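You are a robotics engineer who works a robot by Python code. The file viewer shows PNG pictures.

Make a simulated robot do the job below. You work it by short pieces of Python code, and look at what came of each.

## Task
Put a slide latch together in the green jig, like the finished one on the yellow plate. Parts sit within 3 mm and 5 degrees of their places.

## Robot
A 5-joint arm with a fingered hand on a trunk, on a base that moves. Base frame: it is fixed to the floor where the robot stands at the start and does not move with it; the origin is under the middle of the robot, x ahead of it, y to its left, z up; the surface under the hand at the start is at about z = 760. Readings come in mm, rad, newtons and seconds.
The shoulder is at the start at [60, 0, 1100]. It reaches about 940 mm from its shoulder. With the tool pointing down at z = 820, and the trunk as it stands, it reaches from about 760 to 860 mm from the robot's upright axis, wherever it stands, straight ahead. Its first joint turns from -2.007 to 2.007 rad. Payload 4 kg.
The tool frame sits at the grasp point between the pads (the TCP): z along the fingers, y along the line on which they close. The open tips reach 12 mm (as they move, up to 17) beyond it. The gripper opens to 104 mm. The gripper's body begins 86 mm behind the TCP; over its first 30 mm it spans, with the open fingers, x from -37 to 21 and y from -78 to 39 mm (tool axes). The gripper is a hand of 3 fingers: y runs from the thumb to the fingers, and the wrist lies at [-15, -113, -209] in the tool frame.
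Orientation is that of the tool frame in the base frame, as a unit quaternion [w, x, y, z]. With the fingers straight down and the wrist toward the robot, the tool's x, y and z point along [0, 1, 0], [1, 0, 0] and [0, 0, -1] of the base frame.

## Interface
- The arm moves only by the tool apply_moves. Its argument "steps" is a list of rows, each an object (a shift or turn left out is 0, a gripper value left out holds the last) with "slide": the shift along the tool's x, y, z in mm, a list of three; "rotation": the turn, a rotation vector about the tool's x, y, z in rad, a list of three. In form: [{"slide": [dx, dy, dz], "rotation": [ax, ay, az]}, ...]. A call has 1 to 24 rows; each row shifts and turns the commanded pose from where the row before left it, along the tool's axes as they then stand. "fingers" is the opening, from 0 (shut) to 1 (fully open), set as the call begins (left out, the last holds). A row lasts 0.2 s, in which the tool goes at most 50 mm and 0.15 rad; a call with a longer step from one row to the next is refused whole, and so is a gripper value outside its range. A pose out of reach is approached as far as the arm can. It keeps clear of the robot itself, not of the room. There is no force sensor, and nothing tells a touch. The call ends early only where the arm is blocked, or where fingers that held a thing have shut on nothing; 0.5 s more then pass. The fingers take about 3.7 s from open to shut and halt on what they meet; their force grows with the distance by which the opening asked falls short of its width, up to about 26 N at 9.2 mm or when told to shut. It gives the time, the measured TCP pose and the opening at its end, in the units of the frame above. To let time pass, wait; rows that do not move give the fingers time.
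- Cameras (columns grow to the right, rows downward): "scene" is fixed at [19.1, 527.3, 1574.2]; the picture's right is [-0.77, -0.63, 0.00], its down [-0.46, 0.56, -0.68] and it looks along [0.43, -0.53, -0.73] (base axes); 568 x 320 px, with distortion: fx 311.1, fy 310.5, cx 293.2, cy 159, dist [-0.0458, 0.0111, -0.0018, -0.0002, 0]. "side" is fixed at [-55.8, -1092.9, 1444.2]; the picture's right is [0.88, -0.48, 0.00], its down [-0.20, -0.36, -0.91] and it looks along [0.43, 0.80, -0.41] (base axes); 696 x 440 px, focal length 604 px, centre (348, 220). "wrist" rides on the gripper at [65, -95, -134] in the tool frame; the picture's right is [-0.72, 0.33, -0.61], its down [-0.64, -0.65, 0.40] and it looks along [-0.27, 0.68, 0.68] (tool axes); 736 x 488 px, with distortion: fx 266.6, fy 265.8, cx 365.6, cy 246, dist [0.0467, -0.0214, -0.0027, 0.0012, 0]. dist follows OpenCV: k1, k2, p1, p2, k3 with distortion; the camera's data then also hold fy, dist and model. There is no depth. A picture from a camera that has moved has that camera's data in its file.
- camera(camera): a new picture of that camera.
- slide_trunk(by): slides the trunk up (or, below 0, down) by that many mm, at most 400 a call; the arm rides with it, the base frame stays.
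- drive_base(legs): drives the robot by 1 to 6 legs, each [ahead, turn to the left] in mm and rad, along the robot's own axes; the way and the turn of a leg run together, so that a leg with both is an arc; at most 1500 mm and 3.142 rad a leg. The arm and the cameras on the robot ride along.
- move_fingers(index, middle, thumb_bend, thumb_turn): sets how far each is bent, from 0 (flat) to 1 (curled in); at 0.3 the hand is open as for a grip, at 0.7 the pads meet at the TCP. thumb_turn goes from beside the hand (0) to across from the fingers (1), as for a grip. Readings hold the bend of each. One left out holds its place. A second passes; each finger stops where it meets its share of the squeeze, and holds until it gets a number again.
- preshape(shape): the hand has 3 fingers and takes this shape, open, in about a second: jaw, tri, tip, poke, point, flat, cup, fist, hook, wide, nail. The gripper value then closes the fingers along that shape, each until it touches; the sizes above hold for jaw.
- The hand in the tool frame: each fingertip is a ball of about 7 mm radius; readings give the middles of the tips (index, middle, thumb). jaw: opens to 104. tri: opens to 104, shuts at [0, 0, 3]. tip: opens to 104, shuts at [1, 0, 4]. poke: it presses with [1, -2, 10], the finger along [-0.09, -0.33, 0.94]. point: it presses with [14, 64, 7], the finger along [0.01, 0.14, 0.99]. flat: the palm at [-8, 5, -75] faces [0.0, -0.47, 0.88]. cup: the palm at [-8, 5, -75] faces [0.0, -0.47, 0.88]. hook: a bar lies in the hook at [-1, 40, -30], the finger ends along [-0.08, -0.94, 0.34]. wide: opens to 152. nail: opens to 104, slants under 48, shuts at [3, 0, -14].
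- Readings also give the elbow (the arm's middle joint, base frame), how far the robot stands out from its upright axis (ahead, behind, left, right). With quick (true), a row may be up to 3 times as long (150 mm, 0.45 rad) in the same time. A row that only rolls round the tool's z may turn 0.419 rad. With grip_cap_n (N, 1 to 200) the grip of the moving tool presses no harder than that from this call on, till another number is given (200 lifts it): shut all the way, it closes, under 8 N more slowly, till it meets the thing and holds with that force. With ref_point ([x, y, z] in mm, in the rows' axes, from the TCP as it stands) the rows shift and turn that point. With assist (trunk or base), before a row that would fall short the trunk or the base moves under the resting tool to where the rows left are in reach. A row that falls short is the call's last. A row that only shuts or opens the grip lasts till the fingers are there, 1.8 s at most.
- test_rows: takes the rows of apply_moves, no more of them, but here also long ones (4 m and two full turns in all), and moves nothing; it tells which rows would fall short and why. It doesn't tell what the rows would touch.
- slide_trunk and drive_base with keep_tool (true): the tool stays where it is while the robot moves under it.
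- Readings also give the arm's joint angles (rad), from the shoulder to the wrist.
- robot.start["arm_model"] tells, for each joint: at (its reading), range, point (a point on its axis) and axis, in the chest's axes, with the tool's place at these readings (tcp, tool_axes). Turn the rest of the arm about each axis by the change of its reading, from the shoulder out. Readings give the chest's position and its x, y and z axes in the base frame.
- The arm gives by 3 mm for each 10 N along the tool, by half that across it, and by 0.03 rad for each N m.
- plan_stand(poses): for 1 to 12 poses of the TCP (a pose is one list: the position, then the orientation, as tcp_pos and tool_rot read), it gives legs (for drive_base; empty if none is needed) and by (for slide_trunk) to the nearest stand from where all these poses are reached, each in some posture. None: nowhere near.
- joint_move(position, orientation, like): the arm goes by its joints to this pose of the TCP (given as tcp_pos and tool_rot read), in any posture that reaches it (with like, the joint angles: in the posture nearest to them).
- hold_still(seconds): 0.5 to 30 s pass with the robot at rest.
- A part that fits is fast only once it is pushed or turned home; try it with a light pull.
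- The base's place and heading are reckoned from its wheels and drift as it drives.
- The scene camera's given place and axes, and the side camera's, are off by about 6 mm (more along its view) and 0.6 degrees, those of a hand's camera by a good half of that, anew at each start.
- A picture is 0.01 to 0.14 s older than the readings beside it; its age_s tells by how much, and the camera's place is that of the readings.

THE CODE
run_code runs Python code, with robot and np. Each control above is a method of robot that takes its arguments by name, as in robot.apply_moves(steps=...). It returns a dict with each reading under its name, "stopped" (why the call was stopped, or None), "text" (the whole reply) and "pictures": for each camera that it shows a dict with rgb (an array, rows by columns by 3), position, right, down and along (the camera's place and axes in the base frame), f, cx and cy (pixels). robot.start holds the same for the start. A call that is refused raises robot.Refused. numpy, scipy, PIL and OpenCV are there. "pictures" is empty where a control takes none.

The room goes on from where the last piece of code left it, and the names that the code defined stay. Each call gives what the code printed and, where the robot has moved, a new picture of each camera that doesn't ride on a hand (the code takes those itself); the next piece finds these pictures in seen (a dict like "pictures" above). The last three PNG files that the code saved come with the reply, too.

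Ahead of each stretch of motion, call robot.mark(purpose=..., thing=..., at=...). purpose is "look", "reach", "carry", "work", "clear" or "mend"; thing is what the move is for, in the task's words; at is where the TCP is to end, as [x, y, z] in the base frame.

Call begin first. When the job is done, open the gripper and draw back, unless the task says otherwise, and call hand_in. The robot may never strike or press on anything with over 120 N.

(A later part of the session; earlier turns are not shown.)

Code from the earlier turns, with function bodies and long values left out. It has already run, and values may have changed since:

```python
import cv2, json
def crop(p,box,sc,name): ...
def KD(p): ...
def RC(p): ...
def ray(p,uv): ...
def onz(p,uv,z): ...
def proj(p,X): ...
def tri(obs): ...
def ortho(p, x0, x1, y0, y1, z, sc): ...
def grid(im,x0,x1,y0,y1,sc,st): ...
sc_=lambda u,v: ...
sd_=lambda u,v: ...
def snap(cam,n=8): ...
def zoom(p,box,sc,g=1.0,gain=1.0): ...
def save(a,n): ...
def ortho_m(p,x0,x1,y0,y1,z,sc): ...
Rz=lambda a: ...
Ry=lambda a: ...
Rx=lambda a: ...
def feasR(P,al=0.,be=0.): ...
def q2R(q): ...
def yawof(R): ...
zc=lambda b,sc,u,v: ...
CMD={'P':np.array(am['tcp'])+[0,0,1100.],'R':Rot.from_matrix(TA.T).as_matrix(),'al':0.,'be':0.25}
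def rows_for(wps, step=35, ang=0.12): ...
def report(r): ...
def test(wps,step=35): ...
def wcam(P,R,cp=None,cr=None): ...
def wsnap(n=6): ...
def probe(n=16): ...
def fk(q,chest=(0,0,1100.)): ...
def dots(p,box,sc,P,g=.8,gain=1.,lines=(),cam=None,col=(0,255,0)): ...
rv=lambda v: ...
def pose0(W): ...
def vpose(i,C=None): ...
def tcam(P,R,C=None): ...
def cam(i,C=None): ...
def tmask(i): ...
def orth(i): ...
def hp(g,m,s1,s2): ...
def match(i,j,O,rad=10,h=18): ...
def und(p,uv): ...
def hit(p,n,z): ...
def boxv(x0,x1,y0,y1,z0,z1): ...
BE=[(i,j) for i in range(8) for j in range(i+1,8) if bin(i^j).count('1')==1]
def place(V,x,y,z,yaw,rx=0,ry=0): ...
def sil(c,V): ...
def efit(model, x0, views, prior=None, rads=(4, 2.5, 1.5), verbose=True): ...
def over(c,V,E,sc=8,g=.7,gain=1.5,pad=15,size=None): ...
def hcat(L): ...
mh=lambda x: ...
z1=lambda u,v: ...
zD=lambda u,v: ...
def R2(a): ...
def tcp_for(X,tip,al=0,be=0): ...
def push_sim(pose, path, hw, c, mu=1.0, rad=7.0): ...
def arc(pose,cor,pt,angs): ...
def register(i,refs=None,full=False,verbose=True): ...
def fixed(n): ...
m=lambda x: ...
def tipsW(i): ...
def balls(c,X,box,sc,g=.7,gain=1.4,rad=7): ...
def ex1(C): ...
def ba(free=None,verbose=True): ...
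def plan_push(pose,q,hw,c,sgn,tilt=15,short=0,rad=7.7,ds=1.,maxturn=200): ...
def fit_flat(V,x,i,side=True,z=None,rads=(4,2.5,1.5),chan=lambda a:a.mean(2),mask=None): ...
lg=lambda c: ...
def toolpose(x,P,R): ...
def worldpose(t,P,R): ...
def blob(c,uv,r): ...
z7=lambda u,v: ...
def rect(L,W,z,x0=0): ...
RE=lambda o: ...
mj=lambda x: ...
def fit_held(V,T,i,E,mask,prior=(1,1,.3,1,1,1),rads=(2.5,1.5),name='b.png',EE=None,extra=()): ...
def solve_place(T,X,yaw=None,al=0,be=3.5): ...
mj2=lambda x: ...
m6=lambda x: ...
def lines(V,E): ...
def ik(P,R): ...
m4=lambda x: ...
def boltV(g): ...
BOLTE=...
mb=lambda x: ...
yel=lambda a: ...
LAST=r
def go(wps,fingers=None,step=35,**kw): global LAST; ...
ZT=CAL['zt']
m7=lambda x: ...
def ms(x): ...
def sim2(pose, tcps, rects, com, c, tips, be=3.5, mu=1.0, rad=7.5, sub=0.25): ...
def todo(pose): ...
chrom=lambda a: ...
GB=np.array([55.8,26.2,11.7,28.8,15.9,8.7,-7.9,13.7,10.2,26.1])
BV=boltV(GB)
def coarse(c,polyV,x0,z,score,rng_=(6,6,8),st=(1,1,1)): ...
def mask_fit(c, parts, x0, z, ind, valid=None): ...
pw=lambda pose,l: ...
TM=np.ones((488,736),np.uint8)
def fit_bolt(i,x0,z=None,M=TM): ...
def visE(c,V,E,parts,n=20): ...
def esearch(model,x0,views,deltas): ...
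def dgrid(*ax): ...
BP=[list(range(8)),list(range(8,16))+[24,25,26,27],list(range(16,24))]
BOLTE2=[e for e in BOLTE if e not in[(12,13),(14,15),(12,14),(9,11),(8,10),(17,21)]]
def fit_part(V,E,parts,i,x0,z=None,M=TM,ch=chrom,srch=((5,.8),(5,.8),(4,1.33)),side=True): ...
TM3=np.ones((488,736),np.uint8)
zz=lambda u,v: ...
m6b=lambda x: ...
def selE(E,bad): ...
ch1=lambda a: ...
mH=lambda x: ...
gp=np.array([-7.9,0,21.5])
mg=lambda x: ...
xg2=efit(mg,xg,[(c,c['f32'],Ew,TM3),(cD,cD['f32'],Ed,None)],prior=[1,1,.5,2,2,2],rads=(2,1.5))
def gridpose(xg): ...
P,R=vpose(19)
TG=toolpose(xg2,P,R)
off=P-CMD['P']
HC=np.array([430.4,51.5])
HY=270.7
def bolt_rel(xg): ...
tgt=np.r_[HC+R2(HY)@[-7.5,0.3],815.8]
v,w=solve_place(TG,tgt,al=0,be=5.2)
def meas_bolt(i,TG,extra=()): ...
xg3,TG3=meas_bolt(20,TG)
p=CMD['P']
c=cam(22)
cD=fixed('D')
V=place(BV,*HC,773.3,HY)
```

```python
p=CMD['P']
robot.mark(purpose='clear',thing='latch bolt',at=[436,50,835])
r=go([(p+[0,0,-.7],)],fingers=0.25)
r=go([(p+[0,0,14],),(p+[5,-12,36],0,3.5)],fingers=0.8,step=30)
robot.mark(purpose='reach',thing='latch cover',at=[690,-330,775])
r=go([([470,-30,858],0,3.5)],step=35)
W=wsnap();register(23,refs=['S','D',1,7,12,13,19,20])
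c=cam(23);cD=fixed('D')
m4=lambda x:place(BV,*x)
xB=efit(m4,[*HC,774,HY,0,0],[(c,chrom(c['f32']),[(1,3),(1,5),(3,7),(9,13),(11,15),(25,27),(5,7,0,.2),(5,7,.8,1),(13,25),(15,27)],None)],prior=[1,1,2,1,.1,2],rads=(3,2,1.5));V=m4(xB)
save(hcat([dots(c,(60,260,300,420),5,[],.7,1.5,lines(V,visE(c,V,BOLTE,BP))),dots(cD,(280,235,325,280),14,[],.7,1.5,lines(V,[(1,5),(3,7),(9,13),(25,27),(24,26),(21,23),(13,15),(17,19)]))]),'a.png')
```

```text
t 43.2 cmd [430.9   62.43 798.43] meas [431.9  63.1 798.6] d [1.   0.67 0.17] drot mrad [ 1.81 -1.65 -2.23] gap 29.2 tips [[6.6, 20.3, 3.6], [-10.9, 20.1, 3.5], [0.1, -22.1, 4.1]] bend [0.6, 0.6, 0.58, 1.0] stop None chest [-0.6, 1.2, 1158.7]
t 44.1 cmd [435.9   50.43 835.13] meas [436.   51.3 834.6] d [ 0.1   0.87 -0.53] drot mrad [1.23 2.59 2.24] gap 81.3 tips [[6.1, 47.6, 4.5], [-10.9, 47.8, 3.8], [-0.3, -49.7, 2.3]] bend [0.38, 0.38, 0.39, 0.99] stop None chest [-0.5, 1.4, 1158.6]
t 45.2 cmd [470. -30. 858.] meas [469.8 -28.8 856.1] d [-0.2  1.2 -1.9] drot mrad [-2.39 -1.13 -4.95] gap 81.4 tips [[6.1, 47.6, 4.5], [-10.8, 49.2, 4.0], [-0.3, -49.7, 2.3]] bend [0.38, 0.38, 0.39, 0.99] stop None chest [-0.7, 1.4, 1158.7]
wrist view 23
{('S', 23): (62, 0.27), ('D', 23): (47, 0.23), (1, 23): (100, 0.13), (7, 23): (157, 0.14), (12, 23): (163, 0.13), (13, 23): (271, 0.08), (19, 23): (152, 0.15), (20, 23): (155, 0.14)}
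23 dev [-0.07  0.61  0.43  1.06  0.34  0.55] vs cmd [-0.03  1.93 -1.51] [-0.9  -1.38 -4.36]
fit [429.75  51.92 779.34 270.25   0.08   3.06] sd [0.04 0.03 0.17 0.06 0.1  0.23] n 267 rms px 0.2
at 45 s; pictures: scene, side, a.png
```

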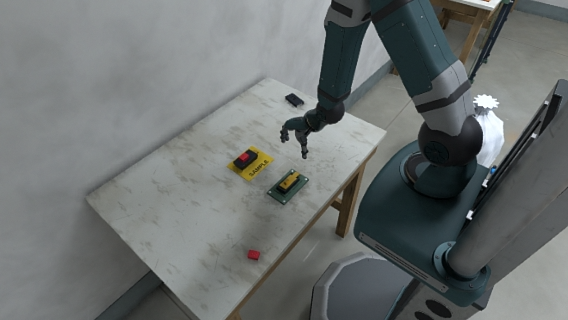

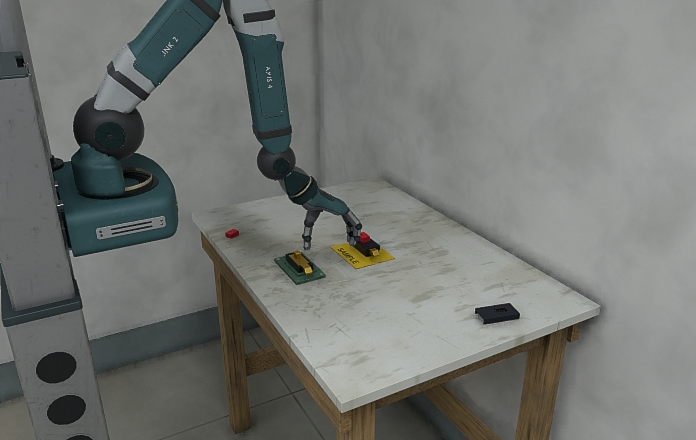

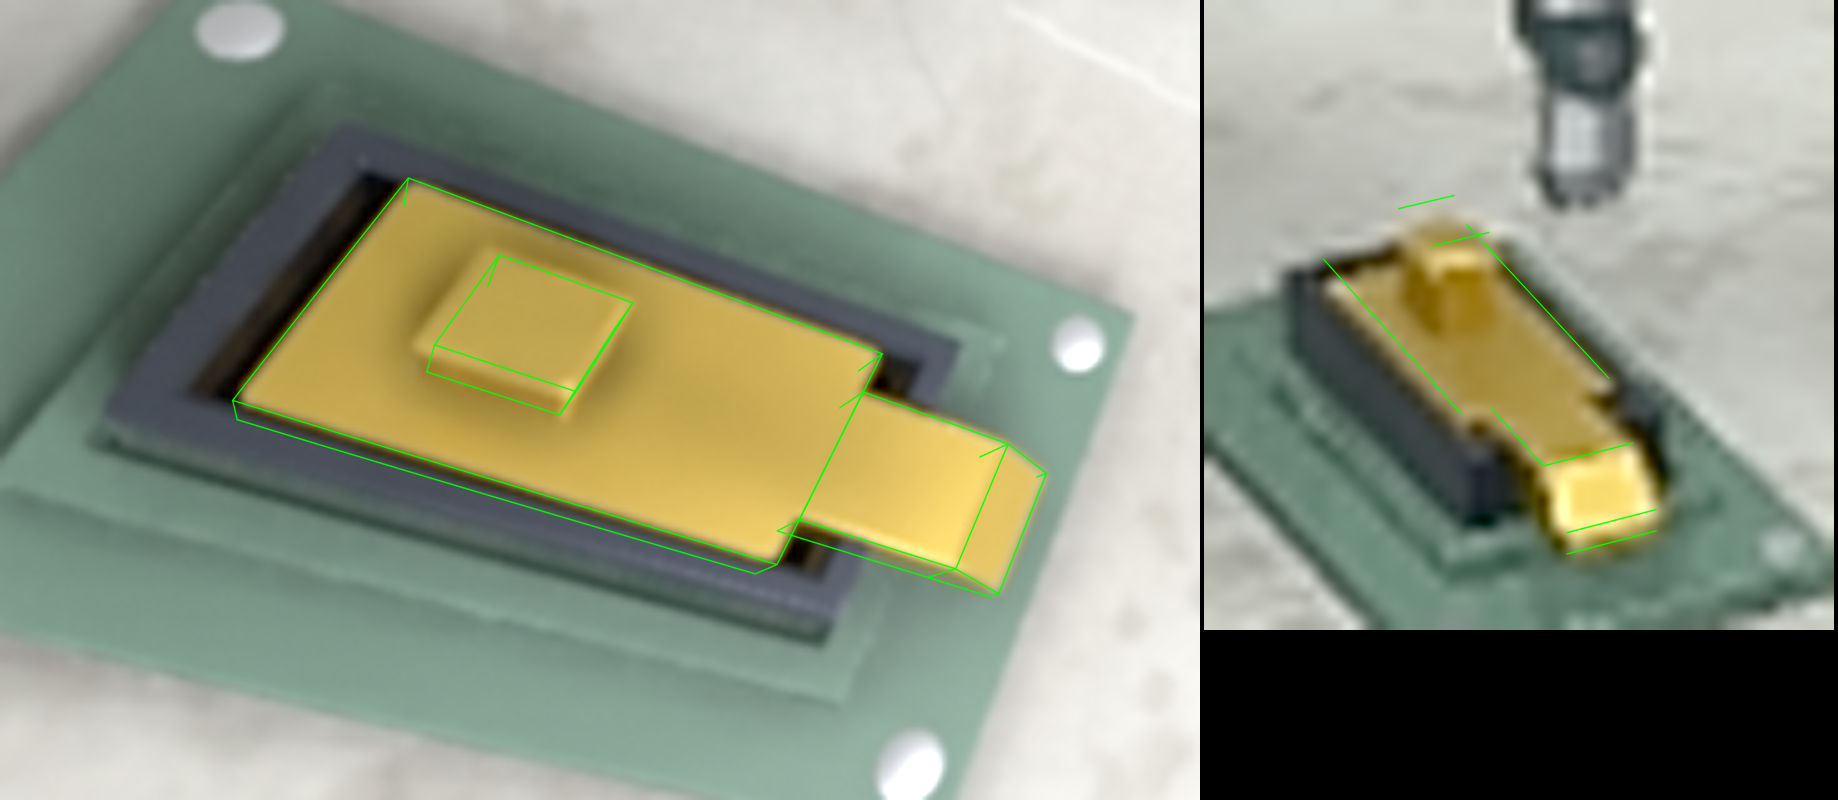

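```python
def m5(x):
    g=GB.copy();g[[0,1,4,7,8]]+=x[6];return place(boltV(g),*x[:6])
xB=efit(m5,[430.3,51.5,774.5,HY,0,0,.5],[(c,chrom(c['f32']),[(1,3),(1,5),(3,7),(9,13),(11,15),(25,27),(5,7,0,.2),(5,7,.8,1)],None),(cD,cD['f32'][...,0],[(1,3,0,.5),(1,5),(3,7,.45,1),(9,13),(11,15),(13,15),(1,5),(3,7,.45,1)],None)],prior=[1,1,2,1,.1,2,1],rads=(2,1.5));V=m5(xB)
save(hcat([zoom(cD,(280,240,325,280),16,.7,1.5),dots(cD,(280,240,325,280),16,[],.7,1.5,lines(V,[(1,3),(1,5),(3,7),(9,13),(25,27),(24,26),(21,23),(13,15),(17,19)]))]),'a.png')
save(grid(np.clip((ortho(c,405,457,-12,100,786.5,10)*1.5/255).clip(0,1)**.7*255,0,255).astype(np.uint8),405,457,-12,100,10,5),'b.png')
def covV(g): L,Wd,H,sx,sl,sw=g;return np.r_[boxv(-L/2,L/2,-Wd/2,Wd/2,0,H),rect(sl,sw,H,sx)]
CE=BE+RE(8);mc=lambda x:place(covV(x[3:]),x[0],x[1],ZT,x[2])
xc0=np.array([705,-319.5,166,78.3,42,12,-6.3,26,13]);c0,c14,c17=cam(0),cam(14),cam(17)
vs=[(k,k['f32'].mean(2),[e+(0,1,1) for e in sil(k,mc(xc0)[:8]) if set(e)!={4,6}]+[(5,7)],None) for k in(c0,c14,c17,cam('D'))]
xc=efit(mc,xc0,vs,prior=[3]*9,rads=(4,2.5,1.5))
vs=[(k,im,E+(RE(8) if k is c0 else []),M) for k,im,E,M in vs]
xc=efit(mc,xc,vs,prior=[3]*9,rads=(2,1.5))
save(hcat([over(k,mc(xc),CE,size=500,pad=6,gain=2) for k in(c0,c14,c17,cam('D'))]),'c.png');print(todo(xc[:3]))
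```

```text
fit [430.45  51.89 775.97 269.92  -0.01   0.86   0.57] sd [0.06 0.03 0.25 0.06 0.1  0.27 0.05] n 293 rms px 0.16
fit [ 703.   -318.9   166.72   79.68   41.01   13.38   -6.3    26.     13.  ] sd [0.08 0.05 0.07 0.11 0.07 0.05 3.   3.   3.  ] n 427 rms px 0.18
fit [ 703.   -318.89  166.72   79.68   41.01   13.38   -7.41   26.3    13.07] sd [0.08 0.05 0.07 0.11 0.07 0.05 0.27 0.52 0.28] n 458 rms px 0.17
70.91592305576762
at 45 s; pictures: a.png, b.png, c.png
```

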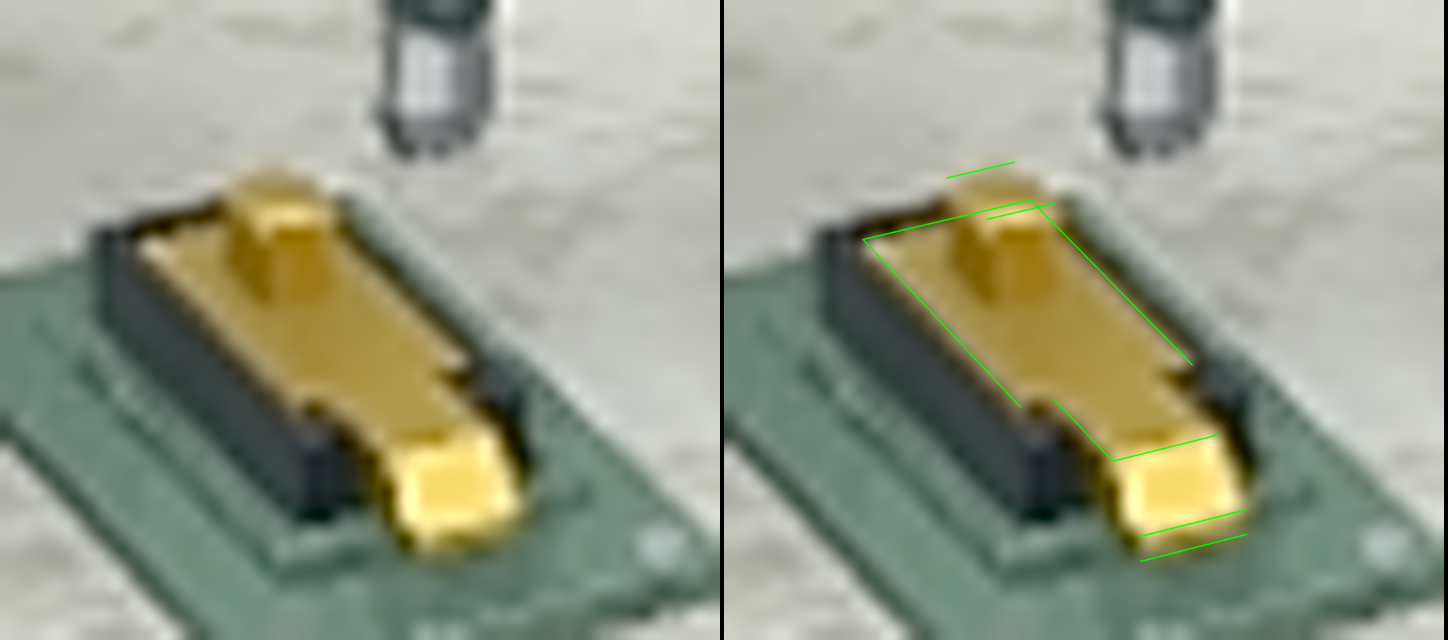

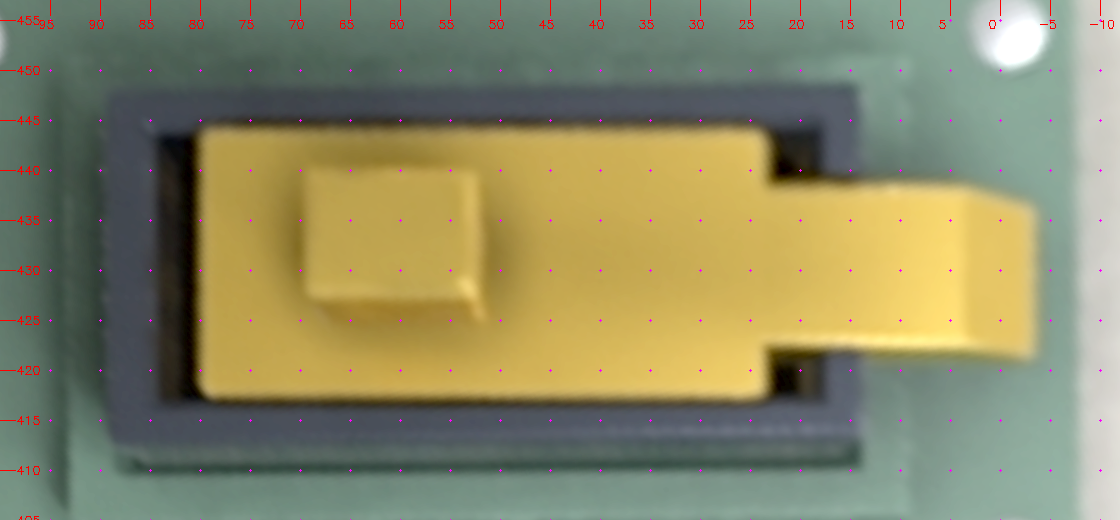

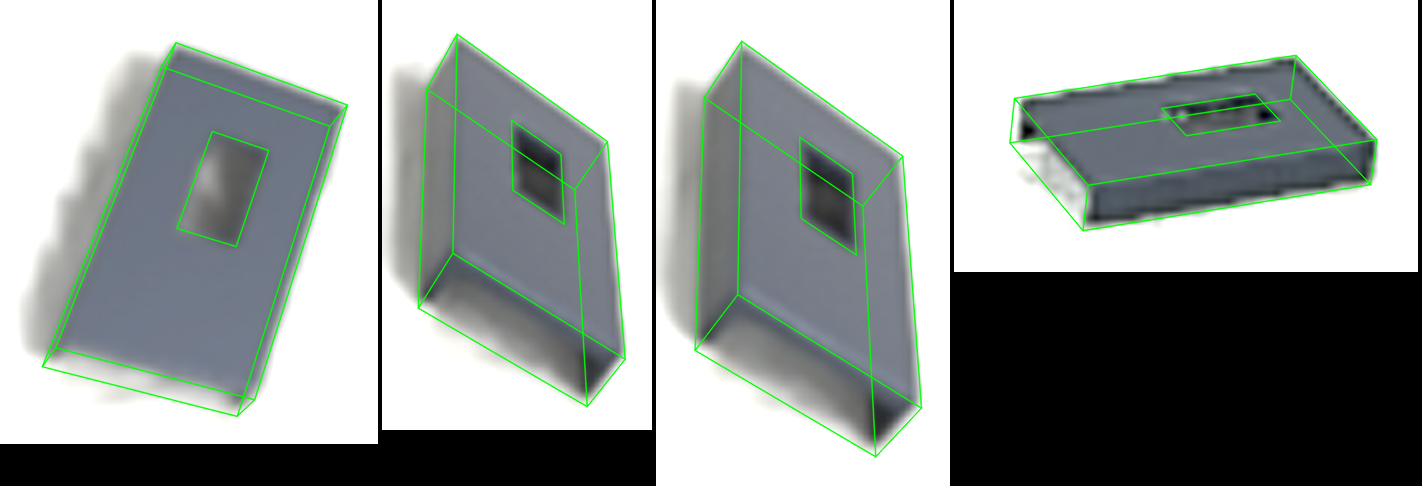

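```python
HY=270.65;REL=HY-yawof(feasR([430.4,53.2,0]))
GC=np.array([78.6,41.6,12.6,-6.6,26,13]);CV=covV(GC);CR=[(-39.3,39.3,20.8)];tips=np.array(LAST['fingertips'])
pc=np.array([703.4,-319,166.7])
path=[pw(pc,[-29,20.8+6+6])]+arc(pc,[42,-3],[-29,26.8],np.linspace(0,56,8))
tc=[tcp_for([*q,ZT+11.2],tips[0],0,3.5) for q in path];print(tc[0],tc[-1])
for c_ in(30,36,42):
    pe,con=sim2(pc,tc,CR,0,c_,tips,rad=6);print(c_,pe,con,round(todo(pe),1))
cl=[]
for k in range(1,len(tc)+1):
    pe=sim2(pc,tc[:k],CR,0,38,tips,rad=6)[0];l=R2(-pe[2])@((tc[k-1]+feasR(tc[k-1],0,3.5)@tips[2])[:2]-pe[:2]);cl.append(np.linalg.norm(l-np.clip(l,[-39.3,-20.8],[39.3,20.8])))
print('thumb clearance',np.array(cl));assert min(cl)>14
wps=[(tc[0]+[-30,38,50],0,3.5,44),(tc[0]+[-3,4,26],0,3.5,50),(tc[0]+[0,0,8],0,3.5,25),(tc[0]+[0,0,.5],)];test(wps)
robot.mark(purpose='reach',thing='latch cover',at=tc[0].round().tolist())
r=go(wps)
robot.mark(purpose='work',thing='latch cover (turn it on the table to the heading of the housing)',at=tc[-1].round().tolist())
r=go([(t,) for t in tc[1:]],step=14)
W=wsnap();register(24,refs=['S','D',0,1,2,14,17])
save(zoom(W,(0,0,736,488),2,.8),'b.png')
save(grid(ortho(cam(24),610,740,-360,-220,ZT+12.6,7),610,740,-360,-220,7,10),'a.png')
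```

```text
[ 681.26 -335.85  775.28] [ 690.83 -262.81  775.28]
30 [ 701.32 -283.82  237.08] [(0, array([-21.9,  20.8]))] 2.6
36 [ 700.42 -277.05  224.27] [(0, array([-23.2,  20.8]))] 15.9
42 [ 700.67 -271.31  213.82] [(0, array([-24.2,  20.8]))] 26.8
thumb clearance [24.76 24.98 21.6  17.12 16.58 21.61 29.04 35.69 41.14]
11 every row is in reach
fingertips at the last pose, as now bent (base frame): [[725.0, -358.0, 772.0], [716.0, -373.0, 771.0], [641.0, -307.0, 772.0]]
t 47.8 cmd [ 681.26 -335.85  775.78] meas [ 681.  -337.   775.3] d [-0.26 -1.15 -0.48] drot mrad [-2.   -1.19 -3.99] gap 81.5 tips [[6.1, 47.6, 4.5], [-10.8, 49.2, 4.0], [-0.3, -49.7, 2.3]] bend [0.38, 0.38, 0.39, 0.99] stop None chest [-0.7, 1.2, 1158.7]
t 49.8 cmd [ 690.83 -262.81  775.28] meas [ 691.  -262.8  774.4] d [ 0.17  0.01 -0.88] drot mrad [-3.44 -0.35  1.88] gap 81.5 tips [[6.1, 47.6, 4.5], [-10.8, 49.2, 4.0], [-0.3, -49.7, 2.3]] bend [0.38, 0.38, 0.39, 0.99] stop None chest [-0.6, 0.9, 1158.7]
wrist view 24
{('S', 24): (31, 0.9), ('D', 24): (35, 0.4), (0, 24): (102, 0.11), (1, 24): (23, 0.11), (2, 24): (35, 0.14), (14, 24): (20, 0.17), (17, 24): (53, 0.26)}
24 dev [-0.16  1.18  0.95  0.39  1.57 -0.02] vs cmd [ 0.12  0.76 -0.28] [-3.31  1.11  0.45]
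at 50 s; pictures: scene, side, b.png, a.png
```

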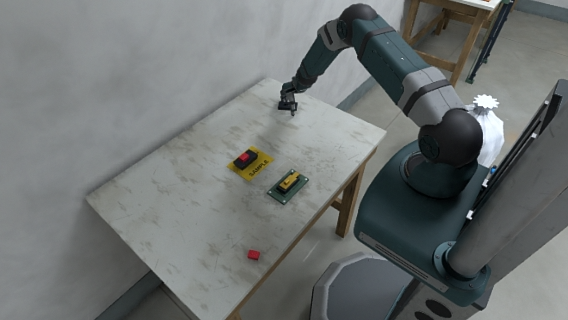

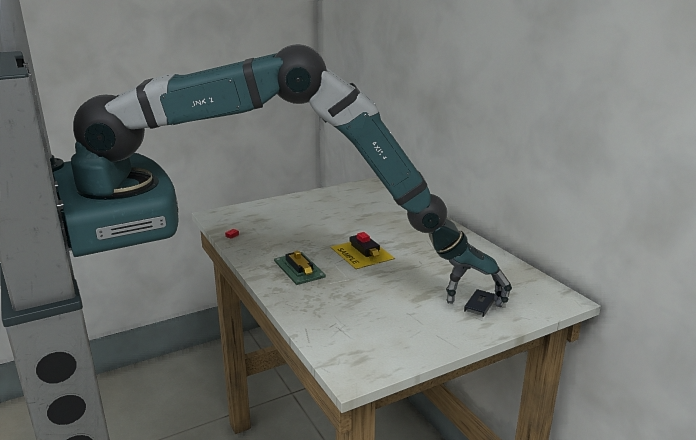

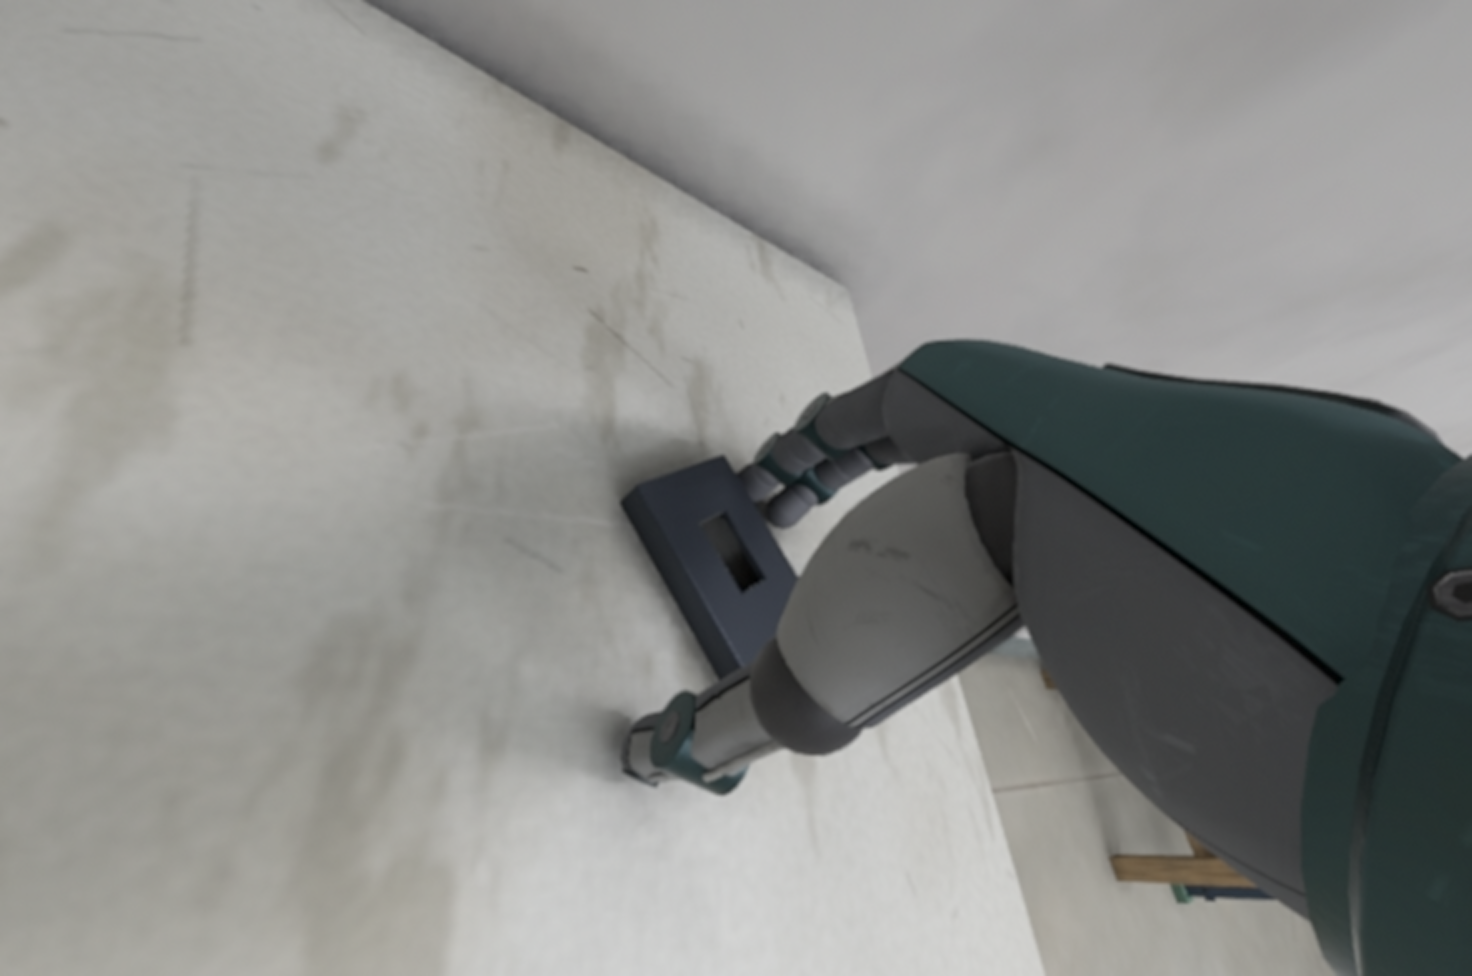

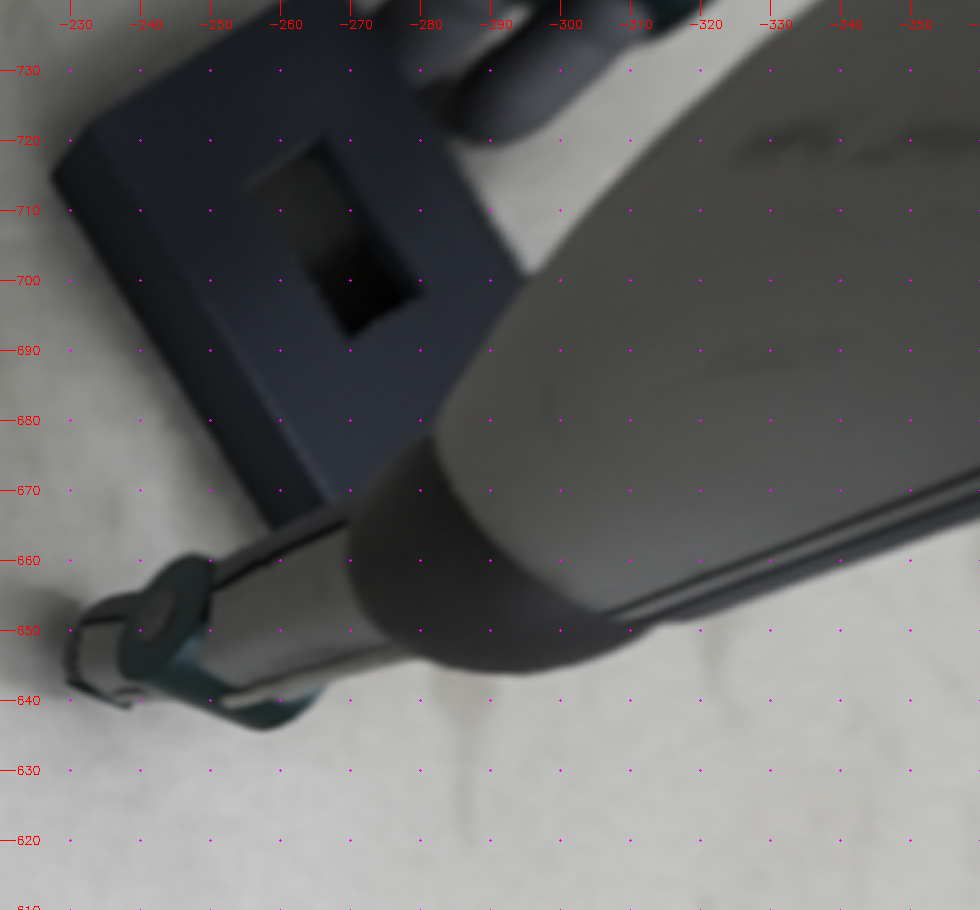

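```python
CP=[list(range(8))];lgc=lambda a:np.sqrt(a)*16
pc1=fit_part(CV,CE,CP,24,[700.6,-271,212],ch=lambda a:a,srch=((2,.7),(2,.7),(2,1)))
c=cam(24);cD=fixed('D');x0=np.r_[pc1,GC]
Ev=visE(c,mc(x0),CE,CP)
xc1=efit(mc,x0,[(c,c['f32']*1.5,Ev,TM),(cD,cD['f32'].mean(2),[(1,3),(1,5),(5,7),(4,5),(2,6,.5,1)],None)],prior=[1,1,1,1,1,1,1,1,1],rads=(1.5,1.2))
save(hcat([over(k,mc(xc1),CE,size=800,pad=6,gain=2.5) for k in(c,cD)]),'a.png')
for tot in(22,25,28,31,34):
    q0=R2(-pc1[2])@(tipsW(24)[0][:2]-pc1[:2])
    path=arc(pc1,[60,-18],q0,np.linspace(0,tot,5));tc2=[tcp_for([*q,ZT+11.2],tips[0],0,3.5) for q in path]
    print(tot,[(lambda pe,con:(pe.round(1),round(todo(pe),1),con))(*sim2(pc1,tc2,CR,0,c_,tips,rad=q0[1]-20.8)) for c_ in(38,42)])
```

```text
coarse [ 700.  -270.9  212. ]
fit [ 700.34 -270.88  212.38] sd [0.03 0.03 0.08] n 270 rms px 0.28
todo 28.234691147416044 [array([-25.3 ,  26.19,  11.08]), array([-11.26,  35.73,  10.54]), array([ 27.27, -55.96,  12.56])]
fit [ 698.71 -271.66  212.28   81.99   41.82   13.17   -7.98   25.81   12.54] sd [0.2  0.13 0.07 0.46 0.08 0.05 0.24 0.11 0.11] n 330 rms px 0.19
22 [(array([ 691.5, -250.4,  239.3]), np.float64(2.6), [(0, array([-23. ,  20.8]))]), (array([ 691. , -248.7,  236.1]), np.float64(5.9), [(0, array([-23.2,  20.8]))])]
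25 [(array([ 689.7, -247.8,  242.9]), np.float64(-0.9), [(0, array([-22.6,  20.8]))]), (array([ 689.1, -246. ,  239.3]), np.float64(2.9), [(0, array([-22.9,  20.8]))])]
28 [(array([ 687.8, -245.4,  246.6]), np.float64(-4.4), [(0, array([-22.3,  20.8]))]), (array([ 687. , -243.3,  242.4]), np.float64(-0.2), [(0, array([-22.6,  20.8]))])]
31 [(array([ 685.7, -242.7,  250.3]), np.float64(-8.0), [(0, array([-21.8,  20.8])), (1, array([-4.7, 20.8]))]), (array([ 684.7, -240.8,  245.6]), np.float64(-3.2), [(0, array([-22.4,  20.8]))])]
34 [(array([ 682.6, -239.6,  252.7]), np.float64(-10.3), [(1, array([-4.4, 20.8]))]), (array([ 682.3, -238.3,  248.8]), np.float64(-6.2), [(0, array([-22.1,  20.8]))])]
at 50 s; pictures: a.png
```

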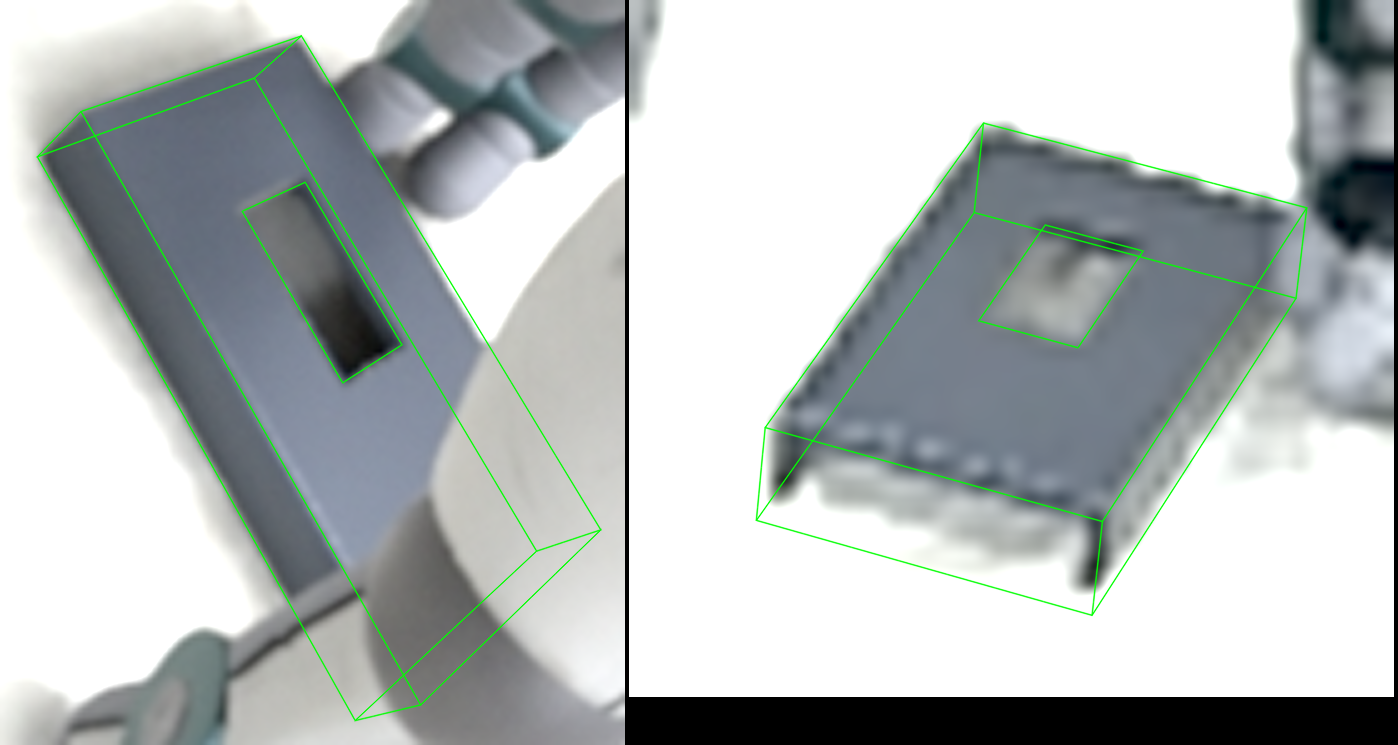

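```python
GC=np.array([78.5,41.8,13.0,-6.3,25.8,12.6]);CV=covV(GC)
path=arc(pc1,[60,-18],q0,np.linspace(0,23,5));tc2=[tcp_for([*q,ZT+11.2],tips[0],0,3.5) for q in path];off=tc2[0]-CMD['P'];off[2]=0
robot.mark(purpose='work',thing='latch cover (turn it on the table to the heading of the housing)',at=tc2[-1].round().tolist())
r=go([(t-off,) for t in tc2[1:]],step=14)
W=wsnap();register(25,refs=['S','D',0,1,2,14,17,24])
pc2=fit_part(CV,CE,CP,25,sim2(pc1,tc2,CR,0,41,tips,rad=5.4)[0],ch=lambda a:a*1.5,srch=((4,.8),(4,.8),(5,1.25)))
```

```text
t 50.9 cmd [ 679.28 -227.94  775.28] meas [ 678.7 -227.7  775.3] d [-0.58  0.24  0.02] drot mrad [-1.99 -1.1   3.57] gap 81.5 tips [[6.1, 47.6, 4.5], [-10.8, 49.2, 4.0], [-0.3, -49.7, 2.3]] bend [0.38, 0.38, 0.39, 0.99] stop None chest [-0.7, 1.1, 1158.7]
wrist view 25
{('S', 25): (32, 0.86), ('D', 25): (33, 0.42), (0, 25): (80, 0.1), (1, 25): (46, 0.09), (2, 25): (26, 0.12), (14, 25): (9, 0.11), (17, 25): (34, 0.2), (24, 25): (78, 0.09)}
25 dev [ 0.25  1.6  -0.11 -0.02  2.01 -1.22] vs cmd [-0.38  1.26 -0.07] [-2.23  2.66  3.12]
coarse [ 691.29 -244.22  236.68]
fit [ 691.37 -244.42  237.27] sd [0.04 0.06 0.12] n 199 rms px 0.31
todo 5.080150067823581 [array([-19.58,  26.58,  11.24]), array([-2.95, 29.97, 10.67]), array([ -2.75, -69.48,  12.83])]
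at 51 s; pictures: scene, side, a.png
```

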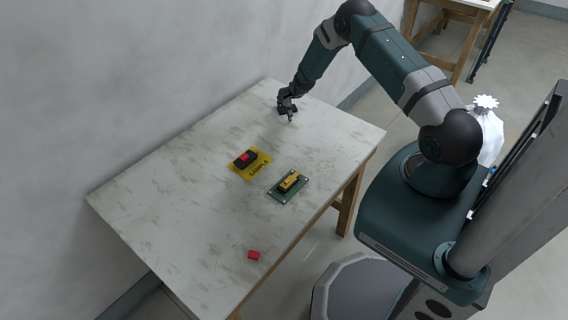

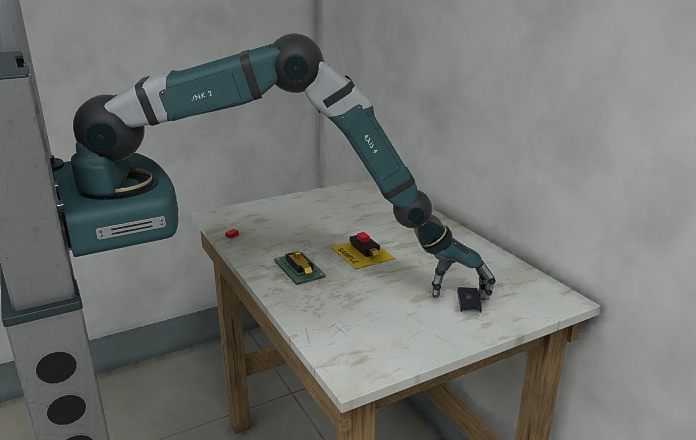

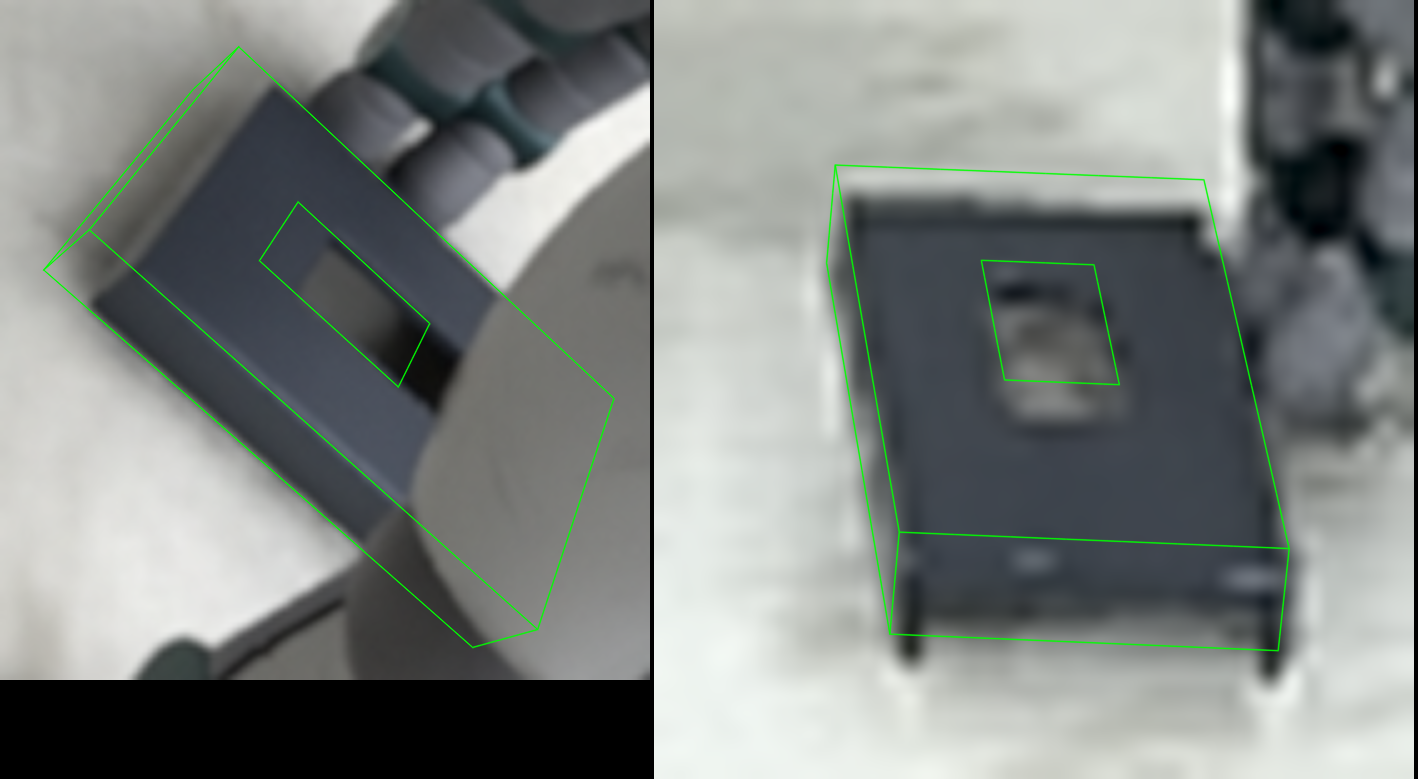

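```python
pc2=fit_part(CV,CE,CP,25,np.r_[pw(pc2,[8,0]),pc2[2]],ch=lambda a:a*1.5,srch=((1,.5),(1,.5),(1,1)))
q0=R2(-pc2[2])@(tipsW(25)[0][:2]-pc2[:2])
d=np.radians(pc2[2]-pc1[2]);C_=np.linalg.solve(np.eye(2)-R2(pc2[2]-pc1[2]),pc2[:2]-R2(pc2[2]-pc1[2])@pc1[:2]);cor=R2(-pc2[2])@(C_-pc2[:2]);print('COR',cor)
```

```text
coarse [ 687.54 -250.15  237.27]
fit [ 687.55 -250.4   237.28] sd [0.04 0.03 0.09] n 206 rms px 0.27
todo 4.469875580858087 [array([-26.67,  26.57,  11.24]), array([-10.03,  29.95,  10.67]), array([ -9.87, -69.5 ,  12.83])]
COR [ 54.58 -12.44]
at 51 s; pictures: a.png
```

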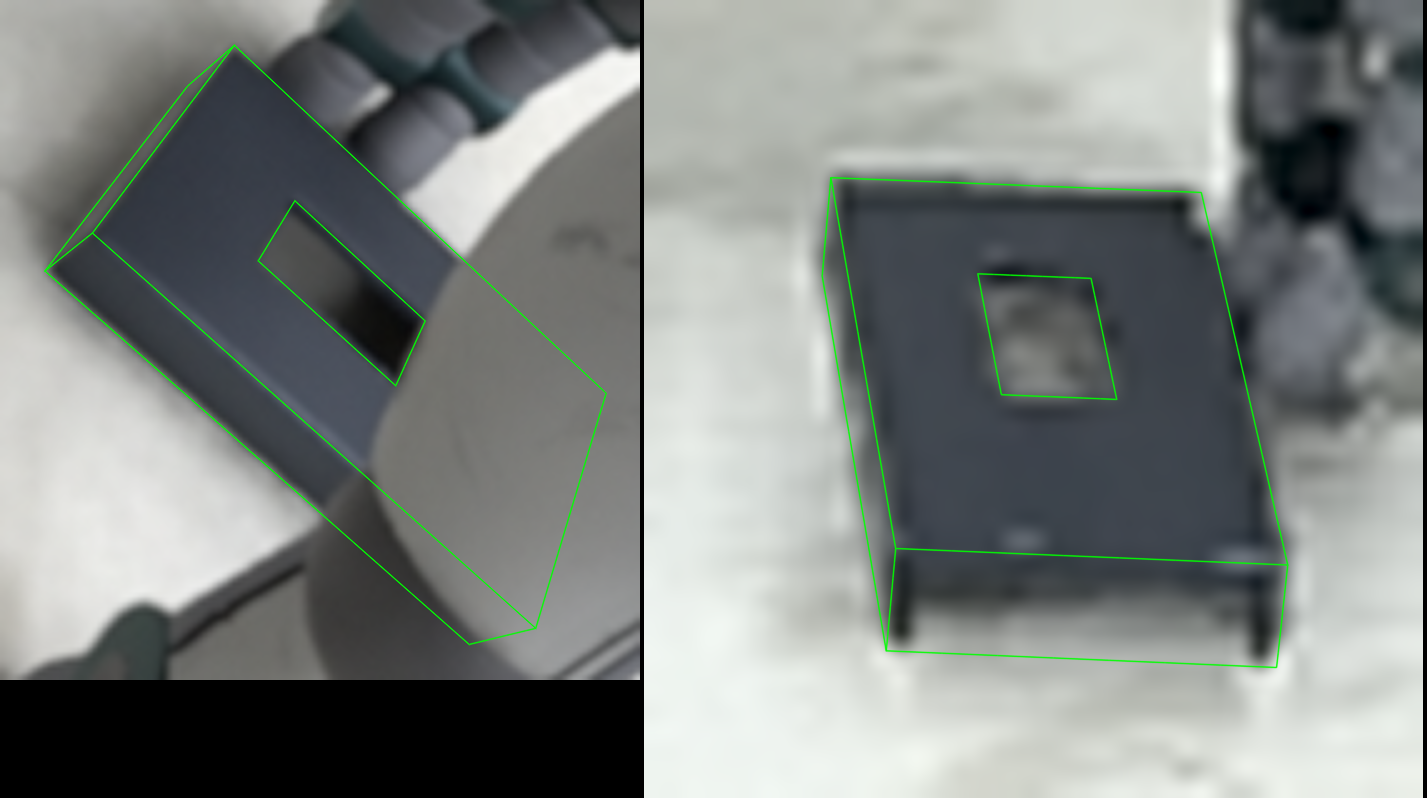

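```python
path=arc(pc2,cor,q0,[0,4.6]);t0_,t1_=[tcp_for([*q,ZT+11.2],tips[0],0,3.5) for q in path]
pe=np.r_[arc(pc2,cor,[0,0],[4.6])[0],pc2[2]+4.6]
p=CMD['P']+t1_-t0_
robot.mark(purpose='work',thing='latch cover (turn it on the table to the heading of the housing)',at=p.round().tolist())
r=go([(p,)],step=4.5)
G=tcp_for([*pw(pe,[-2,0]),ZT+9.2],[-2.4,-1.3,3.6],-1.2,3.4)
robot.mark(purpose='reach',thing='latch cover',at=G.round().tolist())
r=go([(G-[.6,1.5,0],-1.2,3.4)],step=15)
W=wsnap();register(26,refs=['S','D',0,1,2,17,24,25])
pc3=fit_part(CV,CE,CP,26,pe,ch=lambda a:a*1.5,srch=((1,.5),(1,.5),(1,1)))
```

```text
t 51.8 cmd [ 675.15 -222.2   775.28] meas [ 676.7 -220.8  775.5] d [1.55 1.4  0.22] drot mrad [-1.48  1.66  2.18] gap 81.5 tips [[6.1, 47.6, 4.5], [-10.8, 49.2, 4.0], [-0.3, -49.7, 2.3]] bend [0.38, 0.38, 0.39, 0.99] stop None chest [-0.6, 1.1, 1158.7]
t 52.5 cmd [ 686.7  -245.68  772.93] meas [ 688.1 -246.7  773. ] d [ 1.4  -1.02  0.07] drot mrad [ 1.6  -0.82  1.94] gap 81.5 tips [[6.1, 47.6, 4.5], [-10.8, 49.2, 4.0], [-0.3, -49.7, 2.3]] bend [0.38, 0.38, 0.39, 0.99] stop None chest [-0.7, 1.0, 1158.7]
wrist view 26
{('S', 26): (31, 0.78), ('D', 26): (31, 0.34), (0, 26): (94, 0.1), (1, 26): (35, 0.12), (2, 26): (30, 0.1), (17, 26): (46, 0.15), (24, 26): (95, 0.08), (25, 26): (95, 0.09)}
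26 dev [-0.73  1.55  0.58  1.18  0.81 -0.54] vs cmd [0.65 0.75 0.21] [4.39 0.28 0.37]
coarse [ 684.77 -247.32  240.88]
fit [ 684.8  -247.49  240.64] sd [0.03 0.02 0.07] n 270 rms px 0.23
todo 1.2459406395265091 [array([-11.5 ,  48.38,   9.83]), array([ 5.34, 50.57,  9.35]), array([ -1.58, -48.65,  10.04])]
at 53 s; pictures: scene, side, a.png
```

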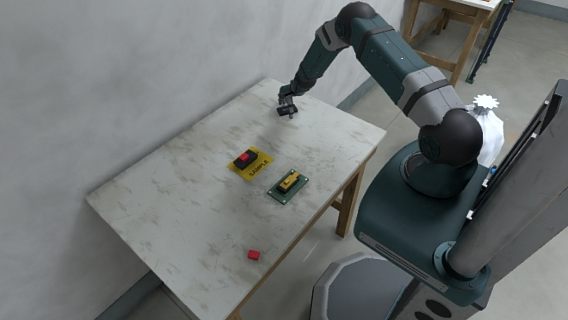

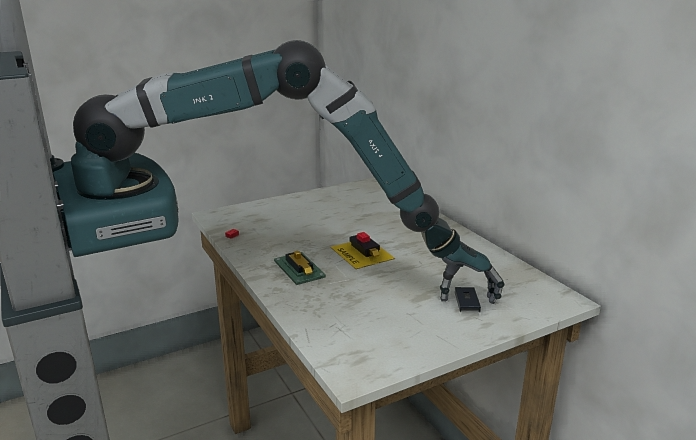

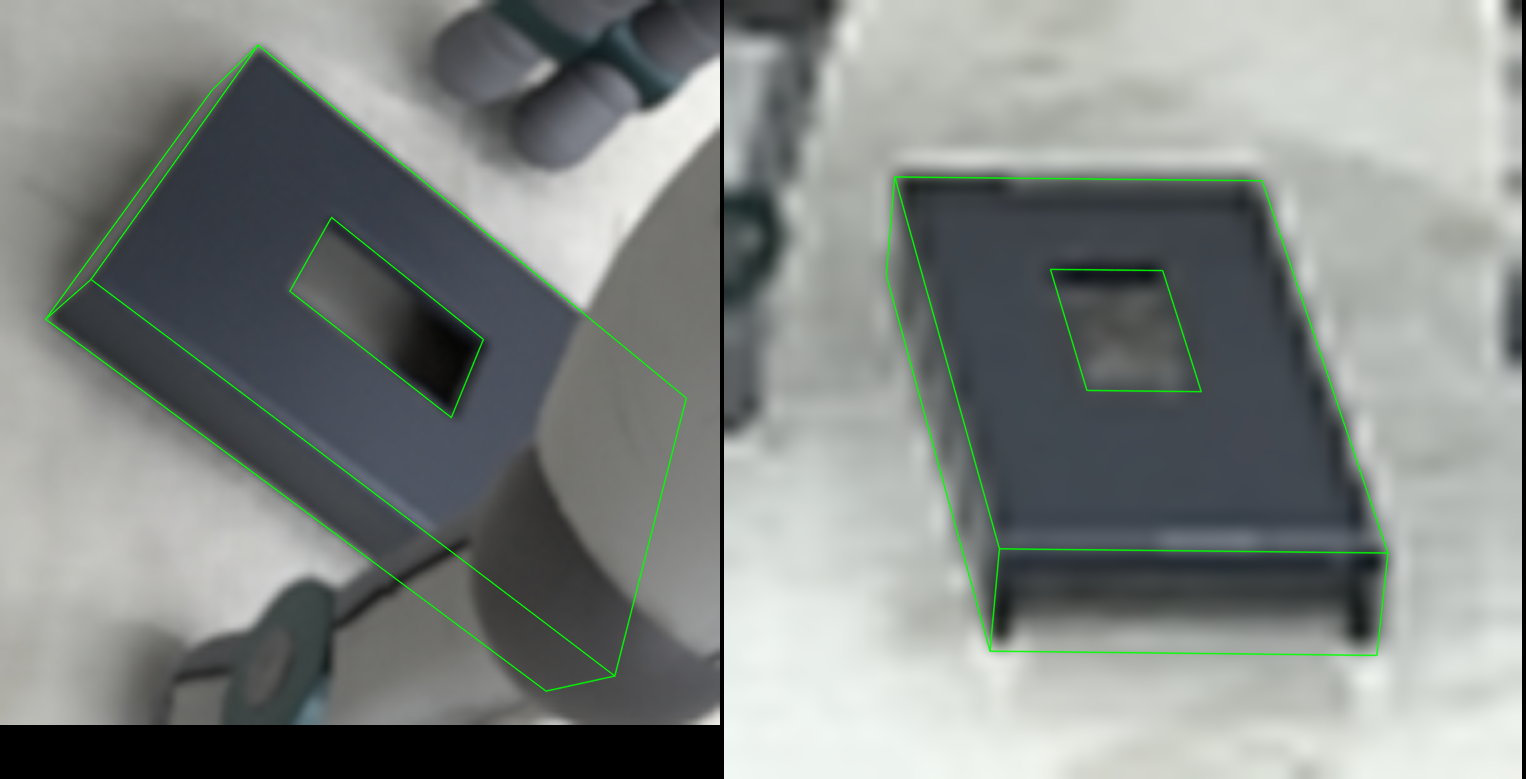

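```python
r=go([(CMD['P']+[0,0,-.8],),(CMD['P']+[0,0,-.8],)],fingers=0.0,grip_cap_n=20)
W=wsnap();register(27,refs=['S','D',0,1,2,24,25,26])
TM4=np.ones((488,736),np.uint8);cv2.fillPoly(TM4,[np.array([(456,226),(428,240),(406,258),(391,285),(385,308),(360,312),(338,312),(322,330),(326,355),(400,488),(736,488),(736,200)],np.int32)],0)
pc4=fit_part(CV,CE,CP,27,pc3,ch=lambda a:a*1.5,srch=((1.5,.5),(1.5,.5),(2,1)),M=TM4)
c=cam(27);m6c=lambda x:place(CV,*x);x0=np.r_[pc4[:2],ZT,pc4[2],0,0];cD=fixed('D')
x6=efit(m6c,x0,[(c,c['f32']*1.5,visE(c,m6c(x0),CE,CP),TM4),(cD,cD['f32'].mean(2),[(1,3),(4,5),(6,7)],None)],prior=[1,1,1,1,2,2],rads=(2,1.5))
```

```text
t 55.4 cmd [ 686.7  -245.68  772.13] meas [ 686.6 -246.5  773.9] d [-0.1  -0.82  1.77] drot mrad [ 2.7  -2.54  0.25] gap 35.6 tips [[5.7, 22.3, 3.1], [-11.2, 23.4, 3.8], [0.6, -29.6, 3.4]] bend [0.58, 0.58, 0.55, 1.0] stop None chest [-0.9, 1.2, 1158.7]
wrist view 27
{('S', 27): (31, 0.68), ('D', 27): (31, 0.41), (0, 27): (96, 0.1), (1, 27): (35, 0.1), (2, 27): (31, 0.1), (24, 27): (95, 0.08), (25, 27): (95, 0.08), (26, 27): (112, 0.05)}
27 dev [ 0.31  1.39  0.12  0.64  1.66 -0.13] vs cmd [0.62 0.56 0.22] [ 3.08 -0.4   0.09]
coarse [ 684.3  -246.99  240.64]
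fit [ 684.29 -247.14  240.9 ] sd [0.03 0.03 0.08] n 220 rms px 0.25
todo 1.0036541445382454 [array([-9.79, 23.82, 10.02]), array([ 6.99, 25.46,  8.35]), array([ -3.13, -27.88,   8.5 ])]
fit [ 683.8  -247.03  760.79  240.45    0.46   -0.67] sd [0.11 0.08 0.15 0.11 0.13 0.19] n 254 rms px 0.24
at 55 s; pictures: scene, side, a.png
```

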